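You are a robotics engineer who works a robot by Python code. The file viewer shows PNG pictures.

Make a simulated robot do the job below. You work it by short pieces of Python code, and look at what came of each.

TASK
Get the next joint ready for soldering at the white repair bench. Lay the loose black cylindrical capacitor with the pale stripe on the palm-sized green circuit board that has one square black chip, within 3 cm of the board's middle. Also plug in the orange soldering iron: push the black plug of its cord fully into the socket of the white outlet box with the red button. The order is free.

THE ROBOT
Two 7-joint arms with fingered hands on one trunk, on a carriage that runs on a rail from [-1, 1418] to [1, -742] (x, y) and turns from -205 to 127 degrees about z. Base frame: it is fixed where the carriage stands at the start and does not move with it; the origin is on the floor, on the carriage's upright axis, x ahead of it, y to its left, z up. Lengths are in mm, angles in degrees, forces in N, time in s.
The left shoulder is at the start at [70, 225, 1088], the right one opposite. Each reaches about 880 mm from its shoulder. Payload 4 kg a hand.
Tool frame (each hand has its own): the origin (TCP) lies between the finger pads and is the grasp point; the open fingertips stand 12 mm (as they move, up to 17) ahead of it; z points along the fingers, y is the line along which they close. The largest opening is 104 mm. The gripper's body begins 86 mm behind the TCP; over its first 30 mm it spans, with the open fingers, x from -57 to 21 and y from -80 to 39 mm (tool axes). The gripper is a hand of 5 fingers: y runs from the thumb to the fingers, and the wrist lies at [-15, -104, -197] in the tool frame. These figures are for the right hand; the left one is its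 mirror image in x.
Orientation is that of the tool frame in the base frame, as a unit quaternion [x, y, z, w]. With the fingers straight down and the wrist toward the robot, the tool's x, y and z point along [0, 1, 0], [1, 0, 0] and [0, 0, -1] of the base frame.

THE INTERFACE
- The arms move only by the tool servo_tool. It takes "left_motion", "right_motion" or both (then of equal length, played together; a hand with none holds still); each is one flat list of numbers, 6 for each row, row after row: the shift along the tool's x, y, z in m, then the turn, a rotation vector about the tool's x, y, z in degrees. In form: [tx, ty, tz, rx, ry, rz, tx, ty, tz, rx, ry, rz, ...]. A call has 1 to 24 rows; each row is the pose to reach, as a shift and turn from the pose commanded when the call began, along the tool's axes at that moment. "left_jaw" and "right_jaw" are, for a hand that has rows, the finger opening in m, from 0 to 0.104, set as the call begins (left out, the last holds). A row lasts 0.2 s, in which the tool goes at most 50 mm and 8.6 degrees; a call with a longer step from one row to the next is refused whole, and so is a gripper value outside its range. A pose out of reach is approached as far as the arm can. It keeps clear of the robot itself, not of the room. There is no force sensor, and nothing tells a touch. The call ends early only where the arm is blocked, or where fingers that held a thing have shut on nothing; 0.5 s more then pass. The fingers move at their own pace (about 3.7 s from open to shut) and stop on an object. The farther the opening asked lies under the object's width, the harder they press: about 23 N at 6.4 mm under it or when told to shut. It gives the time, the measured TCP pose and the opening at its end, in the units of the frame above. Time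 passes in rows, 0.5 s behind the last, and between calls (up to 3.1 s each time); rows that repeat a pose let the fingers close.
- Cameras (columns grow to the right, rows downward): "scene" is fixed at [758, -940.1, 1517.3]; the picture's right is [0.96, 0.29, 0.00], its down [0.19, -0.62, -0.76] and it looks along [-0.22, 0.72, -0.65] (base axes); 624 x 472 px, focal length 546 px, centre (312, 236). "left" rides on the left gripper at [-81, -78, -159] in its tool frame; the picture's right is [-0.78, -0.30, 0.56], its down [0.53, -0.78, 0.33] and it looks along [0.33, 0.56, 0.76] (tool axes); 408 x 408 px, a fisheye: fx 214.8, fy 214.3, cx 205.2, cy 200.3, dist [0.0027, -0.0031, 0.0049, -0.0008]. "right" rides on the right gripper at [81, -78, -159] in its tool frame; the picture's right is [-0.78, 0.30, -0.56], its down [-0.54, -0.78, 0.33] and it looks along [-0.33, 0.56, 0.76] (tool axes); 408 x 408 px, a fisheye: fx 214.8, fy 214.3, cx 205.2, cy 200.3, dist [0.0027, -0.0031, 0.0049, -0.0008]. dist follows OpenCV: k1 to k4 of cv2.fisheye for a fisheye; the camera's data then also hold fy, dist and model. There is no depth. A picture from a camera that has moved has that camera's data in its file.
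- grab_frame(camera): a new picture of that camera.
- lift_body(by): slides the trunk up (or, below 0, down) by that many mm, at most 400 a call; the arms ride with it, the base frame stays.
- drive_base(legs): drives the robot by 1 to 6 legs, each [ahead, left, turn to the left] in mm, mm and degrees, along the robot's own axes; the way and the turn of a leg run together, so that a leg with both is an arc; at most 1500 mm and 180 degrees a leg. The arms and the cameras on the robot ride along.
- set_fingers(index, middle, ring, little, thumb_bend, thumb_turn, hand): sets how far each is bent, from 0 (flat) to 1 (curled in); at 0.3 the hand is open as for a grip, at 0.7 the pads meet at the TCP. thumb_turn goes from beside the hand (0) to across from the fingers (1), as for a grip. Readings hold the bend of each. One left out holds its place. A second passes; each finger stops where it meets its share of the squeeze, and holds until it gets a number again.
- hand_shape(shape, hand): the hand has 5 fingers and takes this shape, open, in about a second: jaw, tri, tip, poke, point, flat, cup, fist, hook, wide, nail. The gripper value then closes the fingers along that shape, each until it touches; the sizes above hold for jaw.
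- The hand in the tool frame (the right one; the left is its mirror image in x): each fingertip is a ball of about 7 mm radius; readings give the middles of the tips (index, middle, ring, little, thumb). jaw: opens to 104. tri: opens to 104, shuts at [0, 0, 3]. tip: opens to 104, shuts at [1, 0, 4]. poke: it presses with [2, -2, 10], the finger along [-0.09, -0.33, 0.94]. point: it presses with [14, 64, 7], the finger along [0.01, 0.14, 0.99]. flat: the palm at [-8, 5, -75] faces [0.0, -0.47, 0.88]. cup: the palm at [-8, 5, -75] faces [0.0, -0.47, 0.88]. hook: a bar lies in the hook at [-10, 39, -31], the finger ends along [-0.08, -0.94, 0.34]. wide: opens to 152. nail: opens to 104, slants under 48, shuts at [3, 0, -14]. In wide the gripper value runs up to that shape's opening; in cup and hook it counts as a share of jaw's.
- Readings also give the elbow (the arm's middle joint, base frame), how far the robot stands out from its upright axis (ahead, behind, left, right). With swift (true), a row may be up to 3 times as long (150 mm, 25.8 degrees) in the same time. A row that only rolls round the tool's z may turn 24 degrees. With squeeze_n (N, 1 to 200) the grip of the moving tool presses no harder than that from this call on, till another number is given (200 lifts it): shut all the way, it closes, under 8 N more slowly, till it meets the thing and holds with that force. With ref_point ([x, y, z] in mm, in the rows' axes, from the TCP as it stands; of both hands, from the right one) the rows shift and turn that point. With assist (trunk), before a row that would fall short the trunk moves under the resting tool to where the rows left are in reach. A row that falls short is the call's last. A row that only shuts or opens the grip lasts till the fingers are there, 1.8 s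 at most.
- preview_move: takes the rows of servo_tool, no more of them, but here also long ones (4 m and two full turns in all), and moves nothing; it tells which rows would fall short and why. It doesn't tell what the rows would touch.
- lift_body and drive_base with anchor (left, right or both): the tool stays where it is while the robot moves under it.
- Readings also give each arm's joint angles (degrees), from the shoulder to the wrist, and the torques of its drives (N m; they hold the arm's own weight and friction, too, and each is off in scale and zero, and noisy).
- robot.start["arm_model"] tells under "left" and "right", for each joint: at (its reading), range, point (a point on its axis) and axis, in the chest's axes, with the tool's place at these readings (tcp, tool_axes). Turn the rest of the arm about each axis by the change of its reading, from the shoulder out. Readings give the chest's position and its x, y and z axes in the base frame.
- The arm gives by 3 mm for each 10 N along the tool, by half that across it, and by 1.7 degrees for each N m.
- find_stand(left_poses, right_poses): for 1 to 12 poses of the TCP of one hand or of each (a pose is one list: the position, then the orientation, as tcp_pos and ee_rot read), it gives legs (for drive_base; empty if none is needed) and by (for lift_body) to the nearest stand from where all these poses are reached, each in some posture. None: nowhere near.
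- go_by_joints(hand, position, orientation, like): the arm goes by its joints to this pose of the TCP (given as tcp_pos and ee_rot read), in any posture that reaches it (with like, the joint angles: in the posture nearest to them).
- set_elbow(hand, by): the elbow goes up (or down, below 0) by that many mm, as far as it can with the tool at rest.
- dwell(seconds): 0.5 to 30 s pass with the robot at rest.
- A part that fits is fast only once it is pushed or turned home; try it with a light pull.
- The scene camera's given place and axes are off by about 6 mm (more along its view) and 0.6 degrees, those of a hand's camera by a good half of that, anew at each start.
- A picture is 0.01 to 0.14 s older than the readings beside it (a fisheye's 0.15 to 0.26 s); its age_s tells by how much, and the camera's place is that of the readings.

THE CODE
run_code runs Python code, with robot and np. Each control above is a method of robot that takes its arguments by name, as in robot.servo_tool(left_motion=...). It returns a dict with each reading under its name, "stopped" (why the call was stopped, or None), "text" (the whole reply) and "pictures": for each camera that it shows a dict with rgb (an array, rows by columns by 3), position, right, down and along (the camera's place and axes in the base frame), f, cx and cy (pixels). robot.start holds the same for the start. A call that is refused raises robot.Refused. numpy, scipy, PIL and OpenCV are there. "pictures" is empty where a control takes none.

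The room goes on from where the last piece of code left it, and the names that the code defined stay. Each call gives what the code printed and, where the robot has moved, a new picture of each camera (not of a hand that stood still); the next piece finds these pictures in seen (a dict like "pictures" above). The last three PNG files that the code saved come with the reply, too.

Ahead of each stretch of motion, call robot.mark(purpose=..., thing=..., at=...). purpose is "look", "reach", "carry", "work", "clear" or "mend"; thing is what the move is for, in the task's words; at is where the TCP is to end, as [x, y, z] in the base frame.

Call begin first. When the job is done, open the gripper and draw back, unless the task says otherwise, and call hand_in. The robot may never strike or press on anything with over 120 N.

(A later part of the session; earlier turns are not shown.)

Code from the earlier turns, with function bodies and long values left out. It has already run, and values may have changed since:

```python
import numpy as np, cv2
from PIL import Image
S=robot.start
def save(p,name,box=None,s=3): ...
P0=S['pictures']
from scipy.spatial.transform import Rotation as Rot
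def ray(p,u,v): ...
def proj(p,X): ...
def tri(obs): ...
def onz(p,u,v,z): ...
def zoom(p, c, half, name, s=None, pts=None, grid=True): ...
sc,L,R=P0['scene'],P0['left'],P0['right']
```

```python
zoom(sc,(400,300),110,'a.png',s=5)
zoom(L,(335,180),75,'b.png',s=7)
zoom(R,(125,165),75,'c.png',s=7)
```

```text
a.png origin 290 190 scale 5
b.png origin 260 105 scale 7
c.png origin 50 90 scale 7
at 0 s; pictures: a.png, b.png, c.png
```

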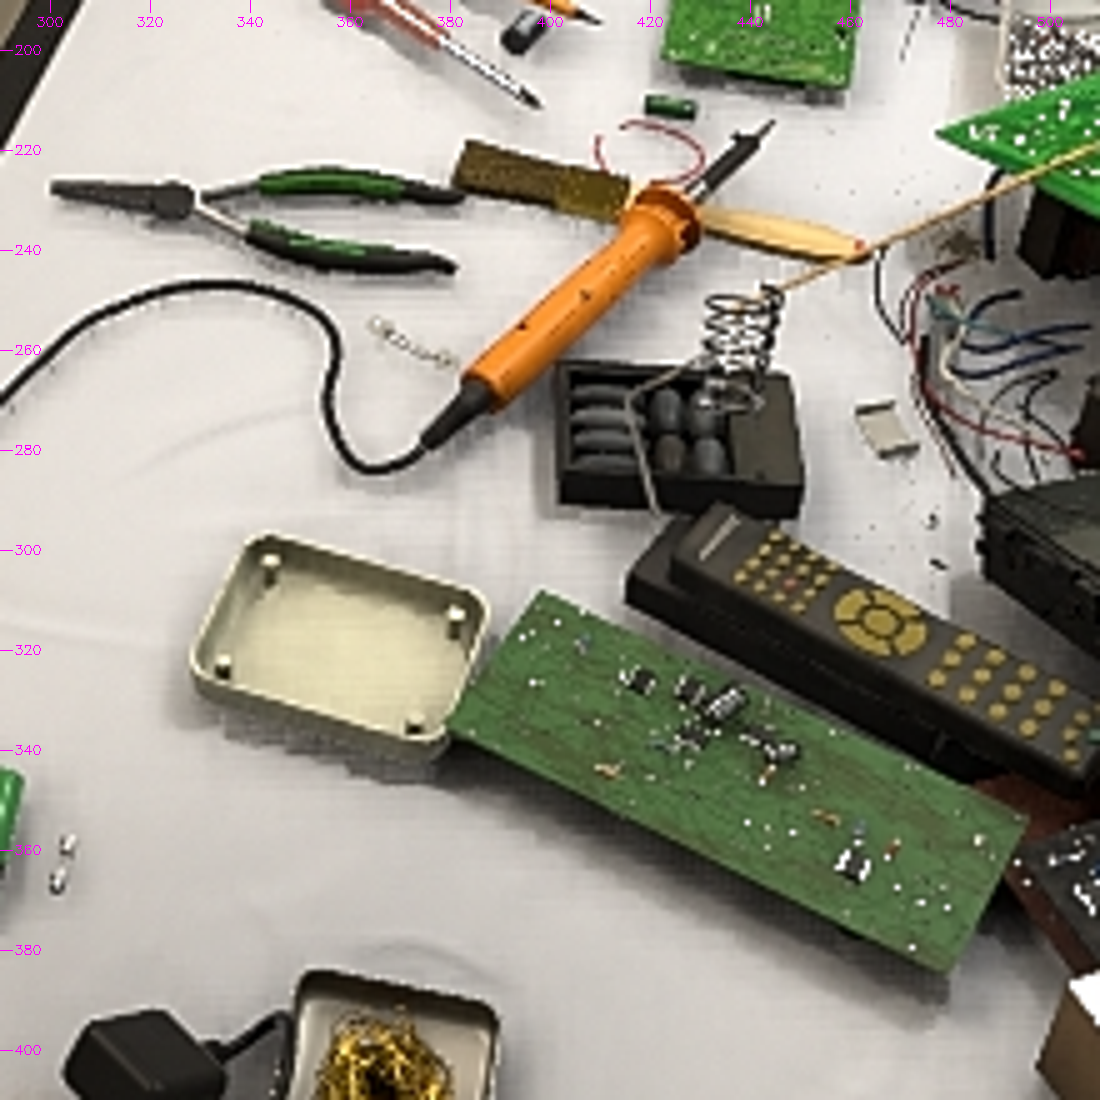

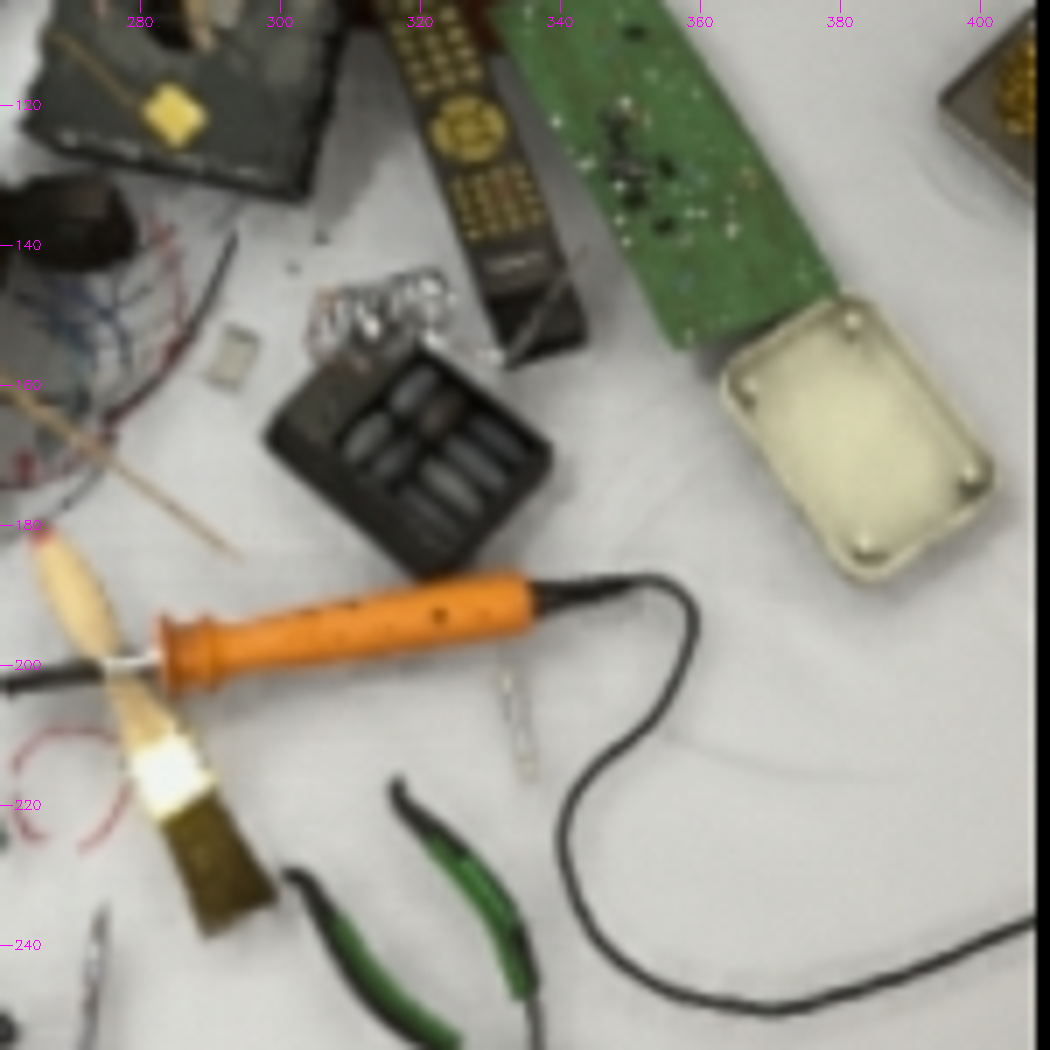

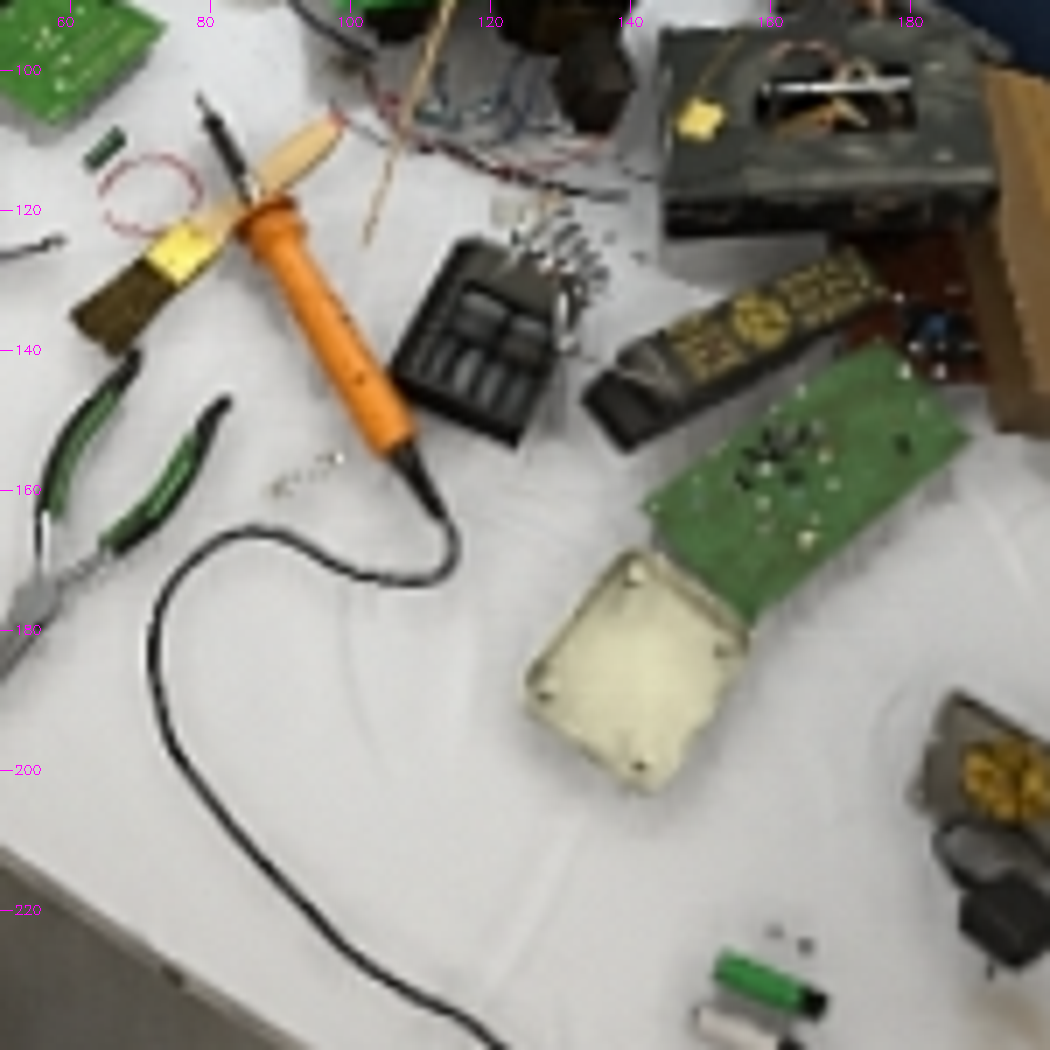

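```python
from scipy.optimize import least_squares
PICS={'s0':('scene',sc),'l0':('left',L),'r0':('right',R)}
def zs(x,y):return (290+x/5,190+y/5)
def zl(x,y):return (260+x/7,105+y/7)
def zr(x,y):return (50+x/7,90+y/7)
F={
'chip':dict(s0=(443.7,183.2),l0=(219.2,232.8),r0=(49.6,89.7)),
'sm1':dict(s0=(386.4,174.2),l0=(234.3,281.0),r0=(16.6,114.3)),
'sm2':dict(l0=(243.9,257.2),r0=(36.5,112.4)),
'gcap':dict(s0=(424.0,211.5),l0=(257.8,222.7),r0=(65,111.4)),
'cap':dict(s0=(394.9,196.5),l0=(257.7,252.7),r0=(43,119.5)),
'brown':dict(s0=(413,164.3),l0=(209.5,271.3),r0=(18.4,95.9)),
'b1':dict(s0=(428.6,171.3),l0=(212.8,253),r0=(32.7,91.5)),
'b2':dict(s0=(422,201.8),l0=(250,230.5),r0=(57.6,108.3)),
'b3':dict(s0=zs(850,88),l0=(237,205.3),r0=(74,93.6)),
'b4':dict(s0=(1391/3,529/3),l0=(610/3,686/3),r0=(49.6,78.8)),
'ysd':dict(s0=(405.2,192.3),l0=(250.2,246.8),r0=(45.4,111.9)),
'ysd2':dict(s0=(384.2,183.2),l0=(250.5,269.5),r0=(29.3,118.8)),
'irondot':dict(s0=zs(522,326),l0=zl(440,615),r0=zr(360,378)),
'remote':dict(s0=zs(880,622),l0=zl(468,128),r0=zr(763,316)),
'tag':dict(s0=(1556/3,859/3),l0=zl(174,115),r0=zr(701,118)),
'post1':dict(s0=zs(271,561),l0=zl(864,541),r0=zr(537,690)),
'post2':dict(s0=zs(456,612),l0=zl(750,386),r0=zr(637,573)),
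'gb1':dict(s0=zs(541,590),l0=zl(675,352),r0=zr(640,505)),
'gb2':dict(s0=zs(948,973),l0=(350.3,99.2),r0=zr(971,436)),
'gb3':dict(s0=zs(1029,820),r0=zr(880,338)),
'brush':dict(s0=zs(860,246),l0=zl(42,537),r0=zr(338,120)),
'plh':dict(s0=zs(457,268),l0=zl(397,778),r0=zr(229,398)),
'pltip':dict(s0=zs(51,187),l0=(1054/3,843/3),r0=(138/3,577/3)),
'fuse1':dict(s0=zs(67,846),r0=zr(774,932)),
'fuse2':dict(s0=zs(58,882),r0=zr(806,945)),
}
CAL={k:np.zeros(6) for k in('scene','left','right')}
def corr(p,c):
    q=dict(p);M=np.array([p['right'],p['down'],p['along']]).T
    u,_,vt=np.linalg.svd(M);M=u@vt
    q['position']=np.array(p['position'])+M@c[:3]
    M2=M@Rot.from_rotvec(np.radians(c[3:])).as_matrix()
    q['right'],q['down'],q['along']=M2.T
    return q
PC={}
def bundle(verbose=True):
    names=[n for n in F if len(F[n])>1]
    X0=np.array([tri([(corr(PICS[k][1],CAL[PICS[k][0]]),*uv) for k,uv in F[n].items()])[0] for n in names])
    cams=['scene','left','right'];pk=[k for k in PICS if PICS[k][0]!='scene' and any(k in F[n] for n in names)]
    sig={'scene':np.array([4,4,8,.4,.4,.4]),'left':np.array([2,2,3,.25,.25,.25]),'right':np.array([2,2,3,.25,.25,.25])}
    sp=np.array([.4,.4,.4,.08,.08,.08])
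    n0=18+6*len(pk)
    def res(x,det=False):
        c={k:x[6*i:6*i+6] for i,k in enumerate(cams)}
        pc={k:x[18+6*i:24+6*i] for i,k in enumerate(pk)}
        X=x[n0:].reshape(-1,3)
        r=[];d=[]
        for k,(t,p) in PICS.items():
            idx=[i for i,n in enumerate(names) if k in F[n]]
            if not idx: continue
            q=corr(p,c[t]+pc.get(k,0))
            e=proj(q,X[idx])-np.array([F[names[i]][k] for i in idx])
            r.append(e.ravel()/0.4);d+=[(names[i],k,ee.round(1)) for i,ee in zip(idx,e)]
        if det:return d
        return np.concatenate(r+[c[k]/sig[k] for k in cams]+[pc[k]/sp for k in pk])
    s=least_squares(res,np.concatenate([CAL[k] for k in cams]+[np.zeros(6*len(pk)),X0.ravel()]),loss='soft_l1',f_scale=2)
    for i,k in enumerate(cams):CAL[k]=s.x[6*i:6*i+6]
    for i,k in enumerate(pk):PC[k]=s.x[18+6*i:24+6*i]
    X=dict(zip(names,s.x[n0:].reshape(-1,3)))
    if verbose:
        print({k:v.round(2) for k,v in CAL.items()})
        d=res(s.x,True);print('rms',np.sqrt(np.mean([e[2]**2 for e in d])),[e for e in d if abs(e[2]).max()>0.9])
        for n in names:print(n,X[n].round(1))
    return X
X=bundle()
def C(k): return corr(PICS[k][1],CAL[PICS[k][0]]+PC.get(k,0))
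print('box top corners',tri([(C('s0'),437.8,431),(C('l0'),398,64)]),tri([(C('s0'),476,441),(C('l0'),385,55.5)]))
```

```text
{'scene': array([-1.08,  1.77,  3.18, -0.34,  0.11, -0.05]), 'left': array([ 0.62,  1.29,  1.85, -0.07, -0.02,  0.13]), 'right': array([ 1.57, -1.24, -1.85,  0.13,  0.06, -0.03])}
rms 0.20452624749770618 [('post1', 'r0', array([ 1.5, -0.6]))]
chip [746.4 152.2 764.2]
sm1 [607.5 168.8 749.9]
sm2 [653.3 117.2 753.2]
gcap [717.   43.4 755.1]
cap [645.1  77.  756.2]
brown [663.1 228.6 751.7]
b1 [704.8 195.5 760.4]
b2 [707.6  70.3 759.9]
b3 [792.1  72.7 762. ]
b4 [788.  197.7 761.4]
ysd [665.9  86.2 766.3]
ysd2 [613.  109.  765.3]
irondot [ 682.3 -137.4  774.4]
remote [ 830.3 -264.9  789.2]
tag [ 914.3 -175.9  795.8]
post1 [ 616.6 -279.9  765.8]
post2 [ 686.7 -285.1  767.2]
gb1 [ 713.8 -269.4  771. ]
gb2 [ 865.7 -388.6  770.6]
gb3 [ 887.1 -319.8  769.5]
brush [806.5 -30.7 758.7]
plh [647.8 -94.4 758.7]
pltip [472.2 -93.6 757.7]
fuse1 [ 581.9 -414.8  756.2]
fuse2 [ 583.8 -429.9  757. ]
box top corners (array([ 805.2, -543.5,  861.9]), [0.6, 0.6]) (array([ 853.1, -544.1,  863.8]), [0.6, 0.6])
at 0 s; pictures: none, as the robot has not moved
```

```python
def planeview(p,o,ax,ay,rx,ry,ppm=8,tick=10,gain=1.0):
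    xs=np.arange(rx[0],rx[1],1/ppm);ys=np.arange(ry[1],ry[0],-1/ppm)
    gx,gy=np.meshgrid(xs,ys)
    W=np.array(o,float)+gx[...,None]*np.array(ax,float)+gy[...,None]*np.array(ay,float)
    uv=(proj(p,W)-0.5).astype(np.float32)
    a=cv2.remap(p['rgb'],uv[...,0],uv[...,1],cv2.INTER_CUBIC)
    if gain!=1:a=(255*(a/255.)**(1/gain)).astype(np.uint8)
    for x in range(int(np.ceil(rx[0]/tick)*tick),int(rx[1]),tick):
        i=int((x-rx[0])*ppm);cv2.line(a,(i,0),(i,8),(255,0,255),1);cv2.putText(a,str(x),(i-14,20),0,0.4,(255,0,255),1)
        for y in range(int(np.ceil(ry[0]/tick)*tick),int(ry[1]),tick):
            j=int((ry[1]-y)*ppm);cv2.circle(a,(i,j),1,(255,0,255),-1)
    for y in range(int(np.ceil(ry[0]/tick)*tick),int(ry[1]),tick):
        j=int((ry[1]-y)*ppm);cv2.putText(a,str(y),(2,j+4),0,0.4,(255,0,255),1)
    return a
def top(p,z,rx,ry,**k):return planeview(p,[0,0,z],[1,0,0],[0,1,0],rx,ry,**k)
Image.fromarray(np.hstack([top(C(k),756,(605,685),(35,120)) for k in('s0','l0','r0')])).save('a.png')
Image.fromarray(np.hstack([top(C(k),753,(380,1000),(-750,250),ppm=1.2,tick=50) for k in('s0','r0')])).save('b.png')
```

```text
at 0 s; pictures: a.png, b.png
```

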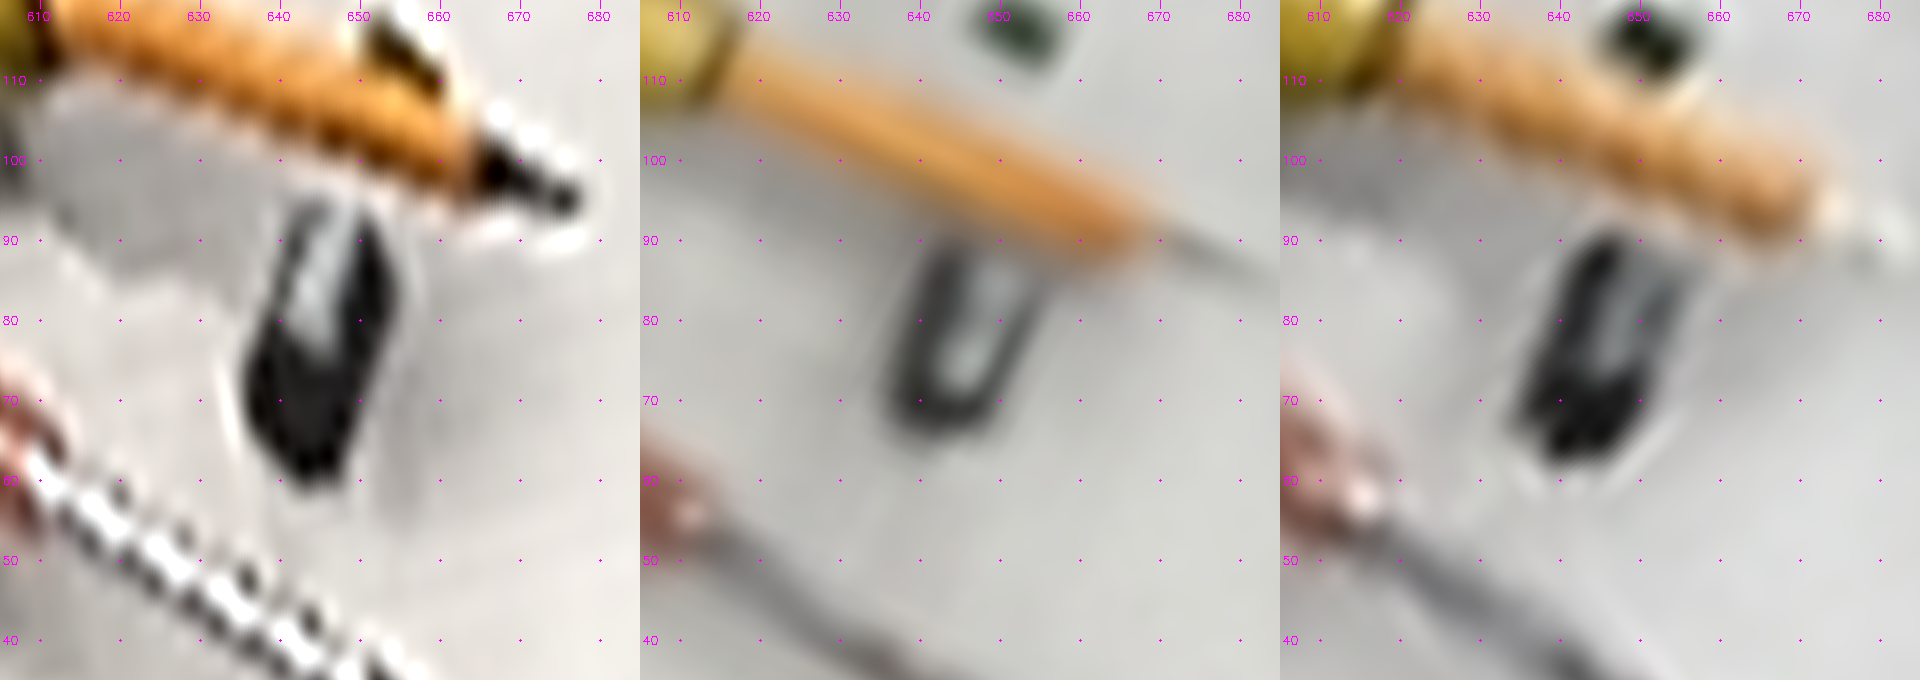

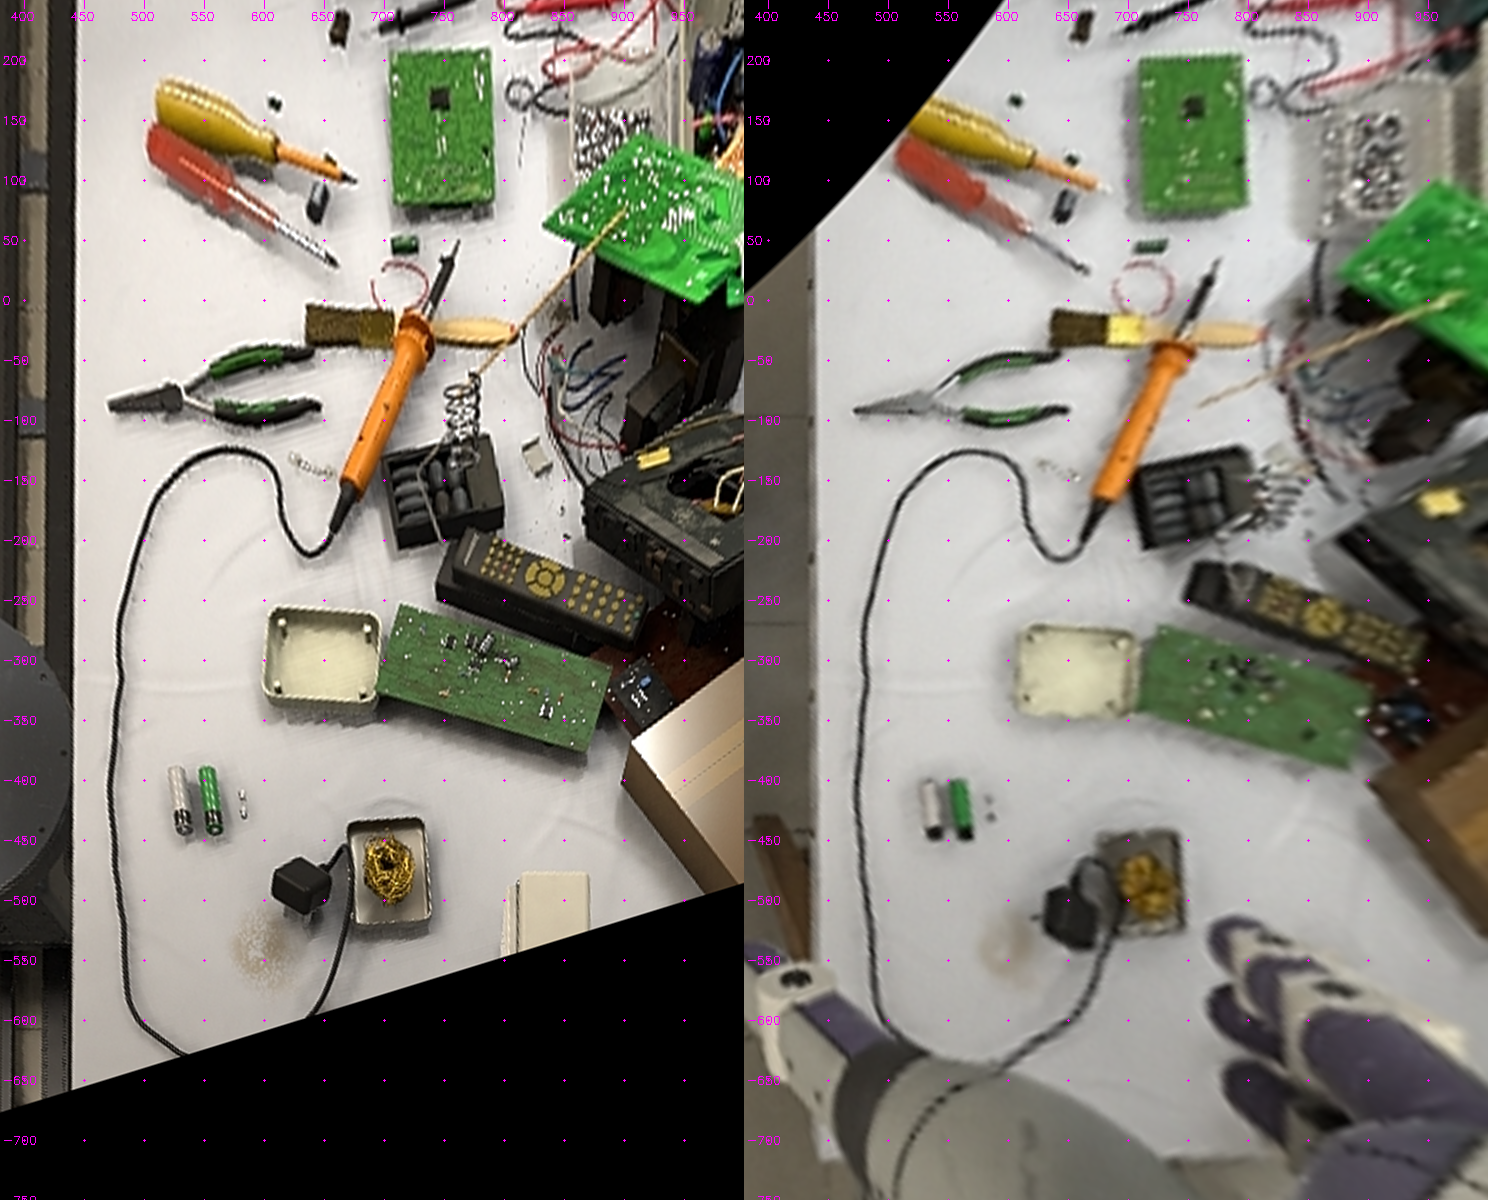

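```python
def gam(p,g=2.2):
    q=dict(p);q['rgb']=(255*(p['rgb']/255.)**(1/g)).astype(np.uint8);return q
def avg(cam,n=6):
    ps=[robot.grab_frame(camera=cam)['pictures'][cam] for _ in range(n)]
    q=dict(ps[-1]);q['rgb']=np.mean([p['rgb'].astype(float) for p in ps],0).round().astype(np.uint8)
    return q
sa=avg('scene');ra=avg('right')
print(np.abs(sa['rgb'].astype(int)-sc['rgb']).mean())
zoom(gam(sa),(325,408),28,'a.png')
zoom(gam(ra),(194,218),18,'b.png')
print(robot.grab_frame(camera='left')['text'])
```

```text
0.635382714037375
a.png origin 297 380 scale 16
b.png origin 176 200 scale 25
taken
at 0 s; pictures: a.png, b.png
```

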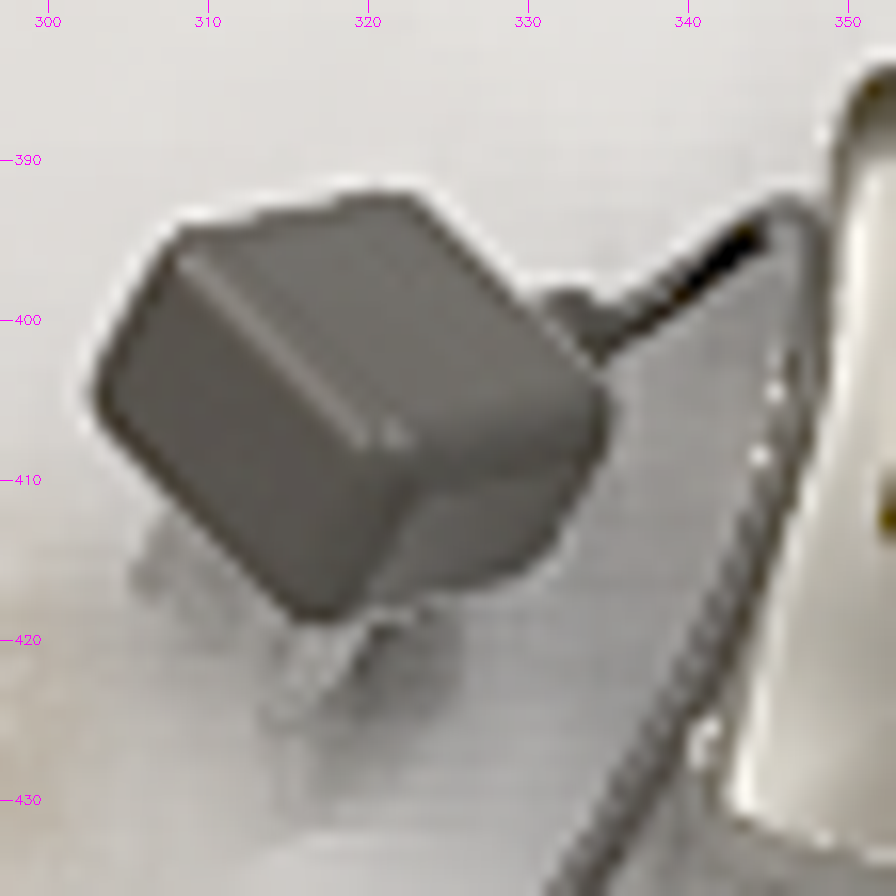

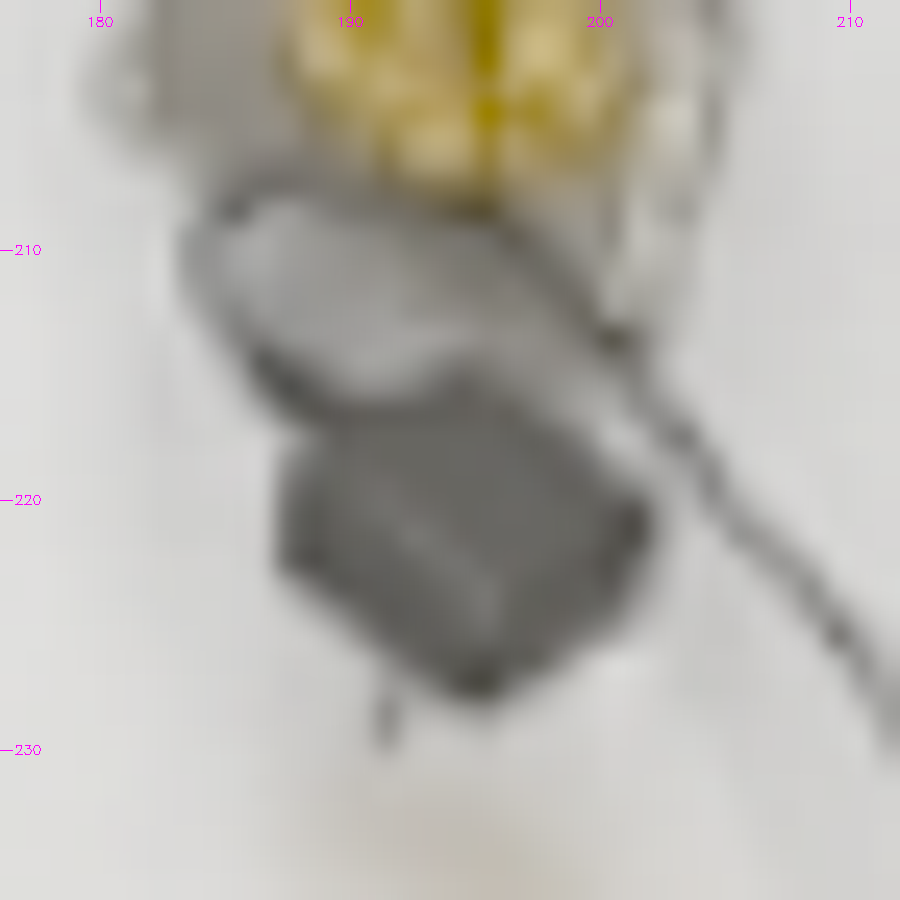

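```python
from scipy.ndimage import map_coordinates
def outline(p,c,rmax,angs,thr=None,r0=2):
    g=p['rgb'].astype(float).mean(2);out=[]
    for a in np.radians(angs):
        r=np.arange(r0,rmax,0.1);u=c[0]+r*np.cos(a);v=c[1]+r*np.sin(a)
        val=map_coordinates(g,[v-.5,u-.5],order=1)
        i=np.argmax(val>(thr or 65))
        if i==0: continue
        hi=val[min(i+18,len(val)-1)];lo=val[max(i-18,0)];t=(hi+lo)/2
        j=max(i-18,0)+np.argmax(val[max(i-18,0):]>t)
        out.append((u[j],v[j]))
    return np.array(out)
def boxdist(o,ds,c,Rm,h,r):
    t0=(c-o)@ds.T
    ts=t0[:,None]+np.linspace(-35,35,281)[None,:]
    Pn=((o+ts[...,None]*ds[:,None,:])-c)@Rm
    q=np.abs(Pn)-(h-r)
    return (np.linalg.norm(np.maximum(q,0),axis=-1)+np.minimum(q.max(-1),0)-r).min(1)
os_=outline(sa,(319,405),25,[a for a in range(0,360,6) if not(322<a<354) and not (55<a<88)])
or_=outline(ra,(194.5,221.5),13,[a for a in range(0,360,10) if not(205<a<255) and not (295<a<340)])
def fitbox(views,x0,fixdim=None):
    rays=[(ray(p,*pts[0])[0],np.array([ray(p,*q)[1] for q in pts])) for p,pts in views]
    def res(x):
        Rm=Rot.from_rotvec(x[3:6]).as_matrix()
        r=[boxdist(o,ds,x[:3],Rm,x[6:9],x[9]) for o,ds in rays]+[[(x[9]-3.5)*0.5]]
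        if fixdim is not None:r.append((x[6:10]-fixdim)*10)
        return np.concatenate(r)
    return least_squares(res,x0,loss='soft_l1',f_scale=0.6,x_scale=[1,1,1,.05,.05,.05,1,1,1,1],diff_step=None)
rng=np.random.default_rng(0);sol=[]
for i in range(14):
    s=fitbox([(C('s0'),os_),(C('r0'),or_)],np.r_[634,-500,775,Rot.random(random_state=i).as_rotvec(),18,14,12,3.5]);sol.append(s)
sol.sort(key=lambda s:s.cost)
np.set_printoptions(suppress=True,precision=3,linewidth=150)
for s in sol[:6]:print(round(s.cost,2),s.x[:3].round(1),(2*s.x[6:9]).round(1),s.x[9].round(1),'\n',Rot.from_rotvec(s.x[3:6]).as_matrix().T.round(2))
print('pin tip',tri([(C('s0'),305.7,417.3),(C('r0'),191.4,230)]),onz(C('s0'),314.5,425,751))
print('relief',tri([(C('s0'),334,400.5),(C('r0'),186.5,214.5)]))
def boxedges(x):
    Rm=Rot.from_rotvec(x[3:6]).as_matrix();pts=[]
    h=x[6:9]-x[9]*0.3
    for ax in range(3):
        for a in(-1,1):
            for b in(-1,1):
                for t in np.linspace(-1,1,12):
                    v=np.zeros(3);v[ax]=t;v[(ax+1)%3]=a;v[(ax+2)%3]=b;pts.append(x[:3]+Rm@(v*h))
    return np.array(pts)
zoom(gam(sa),(325,408),28,'a.png',pts=proj(C('s0'),boxedges(sol[0].x)))
zoom(gam(ra),(194,218),18,'b.png',pts=proj(C('r0'),boxedges(sol[0].x)))
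```

```text
0.02 [ 641.  -507.1  781.1] [49.3 70.8  0.1] 3.5 
 [[-0.5  -0.86  0.11]
 [ 0.87 -0.49  0.08]
 [-0.02  0.13  0.99]]
4.86 [ 635.6 -503.9  780. ] [31.9 19.9 35.5] -0.4 
 [[ 0.84 -0.54  0.06]
 [ 0.26  0.49  0.83]
 [-0.48 -0.68  0.56]]
5.31 [ 635.6 -503.8  779.9] [31.8 35.1 20.2] -0.7 
 [[ 0.84 -0.54  0.09]
 [-0.5  -0.68  0.54]
 [-0.23 -0.49 -0.84]]
5.69 [ 635.6 -503.9  779.9] [34.9 38.7 22.5] 5.1 
 [[-0.84  0.55 -0.01]
 [-0.45 -0.68  0.57]
 [ 0.3   0.48  0.82]]
5.69 [ 635.6 -503.9  779.9] [38.7 22.5 34.9] 5.1 
 [[ 0.45  0.68 -0.57]
 [ 0.3   0.48  0.82]
 [ 0.84 -0.55  0.01]]
23.6 [ 635.6 -504.9  780.9] [24.1 33.  31.5] -5.8 
 [[ 0.   -0.99 -0.14]
 [-0.75  0.09 -0.66]
 [ 0.66  0.11 -0.74]]
pin tip (array([ 617.7, -514.9,  754.6]), [0.0, 0.0]) [ 633.7 -521.3  751. ]
relief (array([ 652.3, -477.5,  760.4]), [0.2, 0.2])
a.png origin 297 380 scale 16
b.png origin 176 200 scale 25
at 0 s; pictures: a.png, b.png
```

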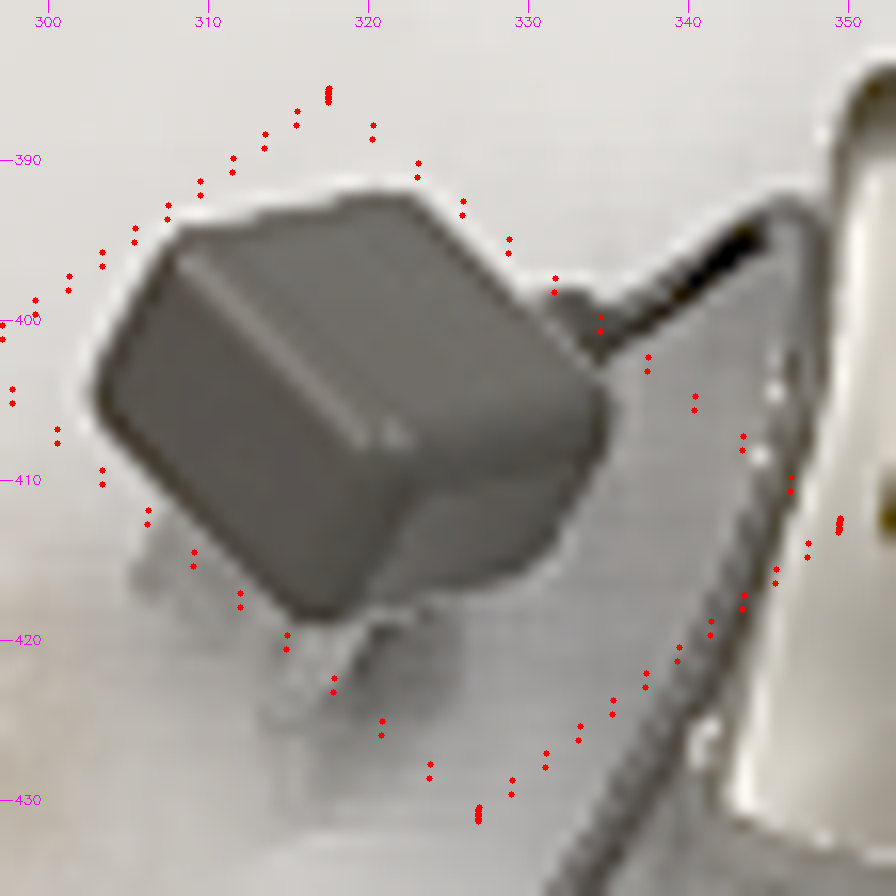

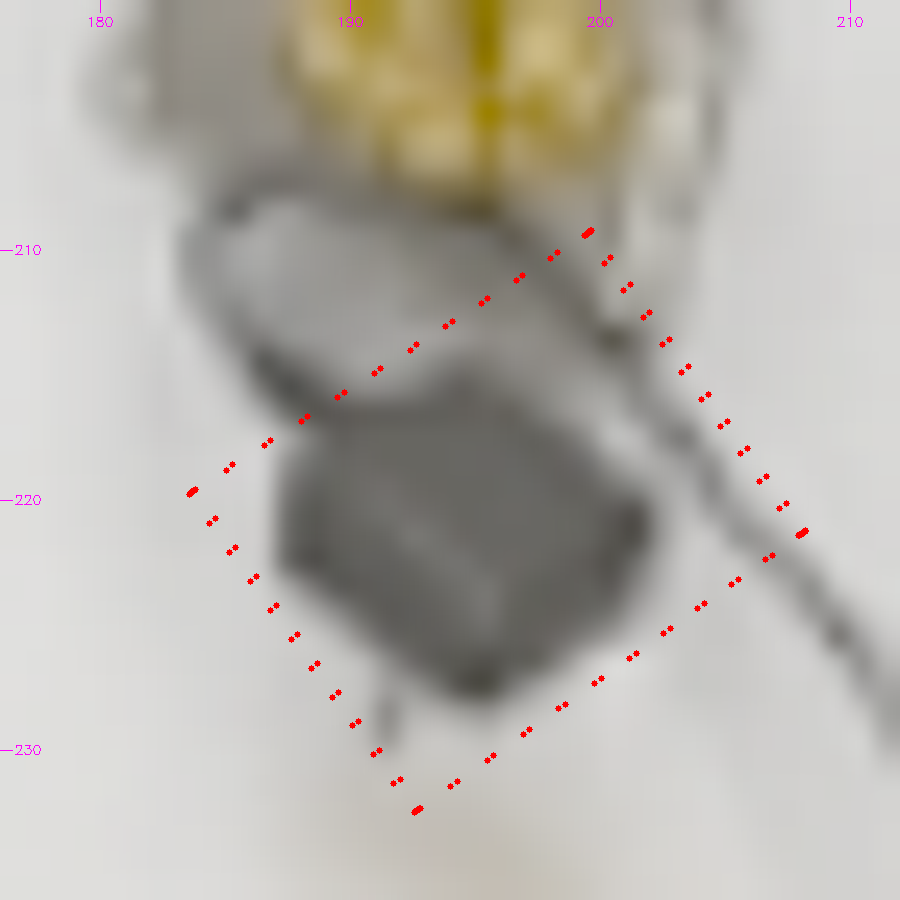

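```python
plug0=sol[3].x.copy()
AM=S['arm_model']
def fk(hand,q,full=False):
    m=AM[hand];T=np.eye(4);pts=[]
    for i in range(7):
        a=np.array(m['axis'][i]);p=np.array(m['point'][i]);a=a/np.linalg.norm(a)
        pts.append(T[:3,:3]@p+T[:3,3])
        Rm=Rot.from_rotvec(a*np.radians(q[i]-m['at'][i])).as_matrix()
        Ti=np.eye(4);Ti[:3,:3]=Rm;Ti[:3,3]=p-Rm@p;T=T@Ti
    pos=T[:3,:3]@np.array(m['tcp'])+T[:3,3];Rt=T[:3,:3]@np.array(m['tool_axes']).T
    return (pos,Rt,np.array(pts)) if full else (pos,Rt)
RD=np.array([[0,1,0],[1,0,0],[0,0,-1.]]).T
def Rz(d):return Rot.from_euler('z',d,degrees=True).as_matrix()
def Ry(d):return Rot.from_euler('y',d,degrees=True).as_matrix()
def Rx(d):return Rot.from_euler('x',d,degrees=True).as_matrix()
def meas(r,h):return np.array(r[h+'_tcp_pos'],float),Rot.from_quat(r[h+'_ee_rot']).as_matrix()
CMD={h:meas(S,h) for h in('left','right')}
LAST=S
def rows_of(h,poses):
    p0,R0=CMD[h];out=[]
    for p,Rm in poses:
        out+=list(R0.T@(np.array(p)-p0)/1000)+list(np.degrees(Rot.from_matrix(R0.T@Rm).as_rotvec()))
    return [float(v) for v in out]
def line(a,b,step=35,dstep=7,n=None,ease=False):
    (p0,R0),(p1,R1)=a,b;p1=np.array(p1,float);p0=np.array(p0,float)
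    rv=Rot.from_matrix(R0.T@R1).as_rotvec()
    n=n or max(1,int(np.ceil(max(np.linalg.norm(p1-p0)/step,np.degrees(np.linalg.norm(rv))/dstep)*(1.35 if ease else 1))))
    ts=np.arange(1,n+1)/n
    if ease:ts=0.4*ts+0.6*(3*ts**2-2*ts**3)
    return [(p0+(p1-p0)*t,R0@Rot.from_rotvec(rv*t).as_matrix()) for t in ts]
def show(r,h):
    print('t',r['clock'],'stopped',r['stopped'])
    p,Rm=meas(r,h)
    print('tcp',p,'err',(p-CMD[h][0]).round(1),'rot err',np.degrees(Rot.from_matrix(Rm@CMD[h][1].T).as_rotvec()).round(2),'w',r[h+'_gripper_width'])
    for k in('_fingertips','_bend','_joint angles','_joint torques','_elbow'):print(k,r.get(h+k))
    print('chest',r.get('chest position'),r.get('robot x, y, heading'))
def go(h,poses,jaw=None,**kw):
    global LAST
    a={h+'_motion':rows_of(h,poses)}
    if jaw is not None:a[h+'_jaw']=jaw/1000
    r=robot.servo_tool(**a,**kw);LAST=r
    CMD[h]=(np.array(poses[-1][0],float),poses[-1][1])
    show(r,h)
    if r['stopped'] or np.linalg.norm(meas(r,h)[0]-CMD[h][0])>6:print(r['text'])
    return r
def prev(h,poses):print(robot.preview_move(**{h+'_motion':rows_of(h,poses)})['text'])
Rc=Rz(-19)@RD
pp=line(CMD['left'],([645,77,850],Rc),n=6)+[([645,77,745],Rc),([645,77,800],Rc),([748,128,800],Rc),([748,128,755],Rc)]
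prev('left',pp)
print(fk('left',S['left_joint angles'],True))
```

```text
every row is in reach
left fingertips at the last pose, as now bent (base frame): [[801.0, 103.0, 752.0], [807.0, 119.0, 751.0], [814.0, 135.0, 755.0], [816.0, 150.0, 774.0], [692.0, 147.0, 753.0]]
(array([575.833,  15.444,  26.279]), array([[-0.,  1., -0.],
       [ 1.,  0.,  0.],
       [ 0., -0., -1.]]), array([[ 70.   , 155.   ,   0.   ],
       [ 70.   , 225.   ,   0.   ],
       [170.393, 242.935,   2.135],
       [407.079, 269.413,  19.712],
       [441.018, 195.479,  85.105],
       [471.388,  30.415, 223.557],
       [504.498,  30.421, 179.665]]))
at 0 s; pictures: scene
```

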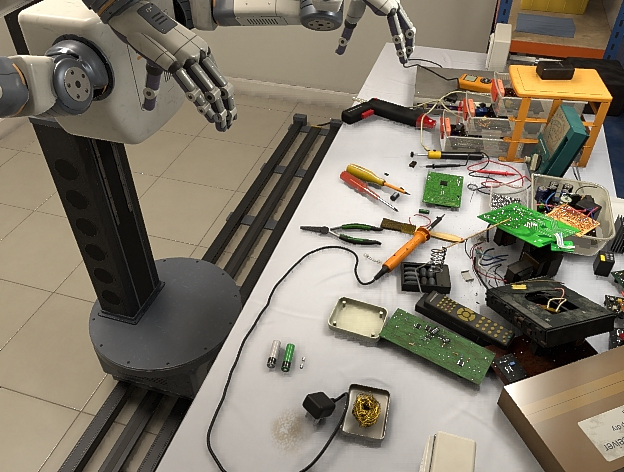

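```python
robot.mark(purpose='reach',thing='black cylindrical capacitor with the pale stripe',at=[645,77,745])
r=robot.hand_shape(shape='nail',hand='left');show(r,'left')
r=go('left',line(CMD['left'],([645,78,815],Rc),step=36,ease=True),jaw=25)
l1=r['pictures']['left'];s1=r['pictures']['scene'];PICS['l1']=('left',l1)
print(r['text'])
save(l1,'a.png');zoom(s1,(400,150),70,'b.png')
```

```text
t 0.9 stopped None
tcp [ 575.9   15.6 1114.2] err [-0.2  0.   0.1] rot err [0. 0. 0.] w 103.2
_fingertips [[-0.6, 57.3, 3.0], [9.1, -3.1, -43.0], [25.1, -8.2, -49.4], [35.7, -9.3, -54.9], [-0.2, -59.2, 2.8]]
_bend [0.31, 0.9, 0.92, 0.92, 0.3, 0.97]
_joint angles [91.2, 10.1, -50.7, 89.0, 49.9, -115.1, 56.9]
_joint torques [18.81, 0.09, 5.45, 0.56, -0.29, 0.44, 0.09]
_elbow [407.7, 270.3, 1107.5]
chest [0.1, -0.3, 1087.2] [-0.5, 0.0, -0.0]
t 3.8 stopped None
tcp [644.2  77.9 815.2] err [-0.8 -0.1  0.2] rot err [0.03 0.16 0.04] w 24.7
_fingertips [[-2.2, 19.6, -13.9], [9.7, -3.9, -47.7], [24.4, -7.2, -55.3], [36.4, -8.5, -62.5], [-2.5, -19.8, -15.3]]
_bend [0.71, 0.93, 0.95, 0.96, 0.5, 1.0]
_joint angles [66.0, 29.1, -68.1, 89.4, 46.9, -69.0, 38.1]
_joint torques [17.87, 0.97, 6.62, 3.0, -0.26, 0.63, 0.19]
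_elbow [354.5, 375.3, 969.4]
chest [0.2, -0.3, 1087.1] [-0.5, 0.0, -0.0]
Traceback (most recent call last):
  File "code11", line 5, in <module>
    l1=r['pictures']['left'];s1=r['pictures']['scene'];PICS['l1']=('left',l1)
       ~~~~~~~~~~~~~^^^^^^^^
KeyError: 'left'
at 4 s; pictures: scene, left
```

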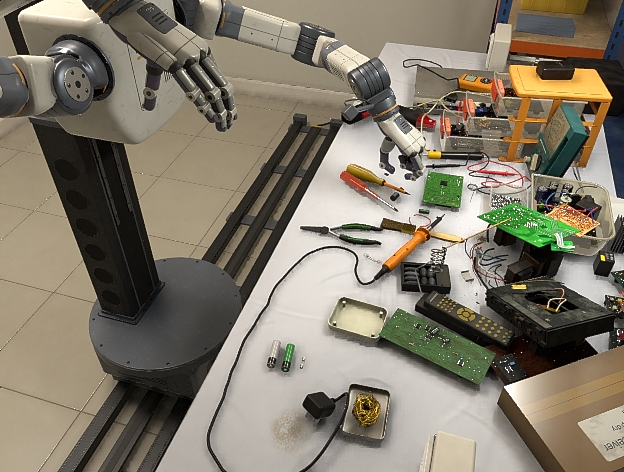

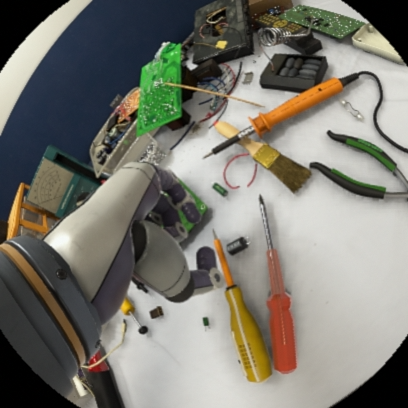

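```python
l1=avg('left',3);s1=avg('scene',2);PICS['l1']=('left',l1)
print(r['text'])
zoom(l1,(225,245),60,'a.png',s=9,pts=proj(C('l1'),np.array([X[n] for n in X])));zoom(s1,(400,165),50,'b.png')
zoom(l1,(204,204),204,'c.png',s=4,pts=proj(C('l1'),np.array([X[n] for n in X])))
for n in X:print(n,proj(C('l1'),X[n]).round(1),end='; ')
```

```text
clock: 3.8
left_tcp_pos: [644.2, 77.9, 815.2]
left_ee_rot: [0.814, 0.581, -0.001, -0.001]
left_gripper_width: 24.7
left_shape: nail
left_bend: [0.71, 0.93, 0.95, 0.96, 0.5, 1.0]
left_fingertips: [[-2.2, 19.6, -13.9], [9.7, -3.9, -47.7], [24.4, -7.2, -55.3], [36.4, -8.5, -62.5], [-2.5, -19.8, -15.3]]
left_joint angles: [66.0, 29.1, -68.1, 89.4, 46.9, -69.0, 38.1]
left_joint torques: [17.87, 0.97, 6.62, 3.0, -0.26, 0.63, 0.19]
left_elbow: [354.5, 375.3, 969.4]
right_tcp_pos: [405.5, -354.0, 1161.6]
right_ee_rot: [0.707, 0.707, -0.001, 0.0]
right_gripper_width: 103.6
right_shape: jaw
right_bend: [0.3, 0.3, 0.3, 0.3, 0.3, 0.97]
right_fingertips: [[5.5, 57.8, 3.1], [-10.7, 59.0, 3.8], [-28.5, 58.9, -0.3], [-43.0, 56.8, -18.8], [0.4, -59.7, 1.9]]
right_joint angles: [13.7, 113.9, 24.6, 116.1, -70.4, 80.0, -145.8]
right_joint torques: [4.17, 12.18, 5.24, -5.89, -0.54, -0.67, 0.12]
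right_elbow: [54.6, -533.4, 1231.4]
left joints allow a turn about the tool's z of: [110.0, -130.0]
trunk travel left (down, up): [-583.0, 357.0]
robot x, y, heading: [-0.5, 0.0, -0.0]
stands out: [705.0, 228.0, 1638.0, 962.0]
chest position: [0.2, -0.3, 1087.1]
chest axes: [[1.0, 0.0, -0.0001], [0.0, 1.0, 0.0], [0.0001, 0.0, 1.0]]
a.png origin 165 185 scale 9
b.png origin 350 115 scale 9
c.png origin 0 0 scale 4
chip [155.1 234.9]; sm1 [204.6 322. ]; sm2 [210.  266.9]; gcap [218.8 190.3]; cap [235.6 247.2]; brown [156.  312.6]; b1 [151.8 276.2]; b2 [207.3 209.2]; b3 [175.4 177.2]; b4 [131.3 238. ]; ysd [215.2 239.4]; ysd2 [229.8 287.6]; irondot [318.9  89.5]; remote [279.1  23. ]; tag [220.   44.2]; post1 [399.5  53.1]; post2 [358.7  38.4]; gb1 [339.8  37.4]; gb2 [298.4   4.4]; gb3 [275.5  17.7]; brush [214.6 123.1]; plh [327. 131.]; pltip [456.2 221.1]; fuse1 [432.8  29.9]; fuse2 [432.8  26. ];
at 4 s; pictures: a.png, b.png, c.png
```

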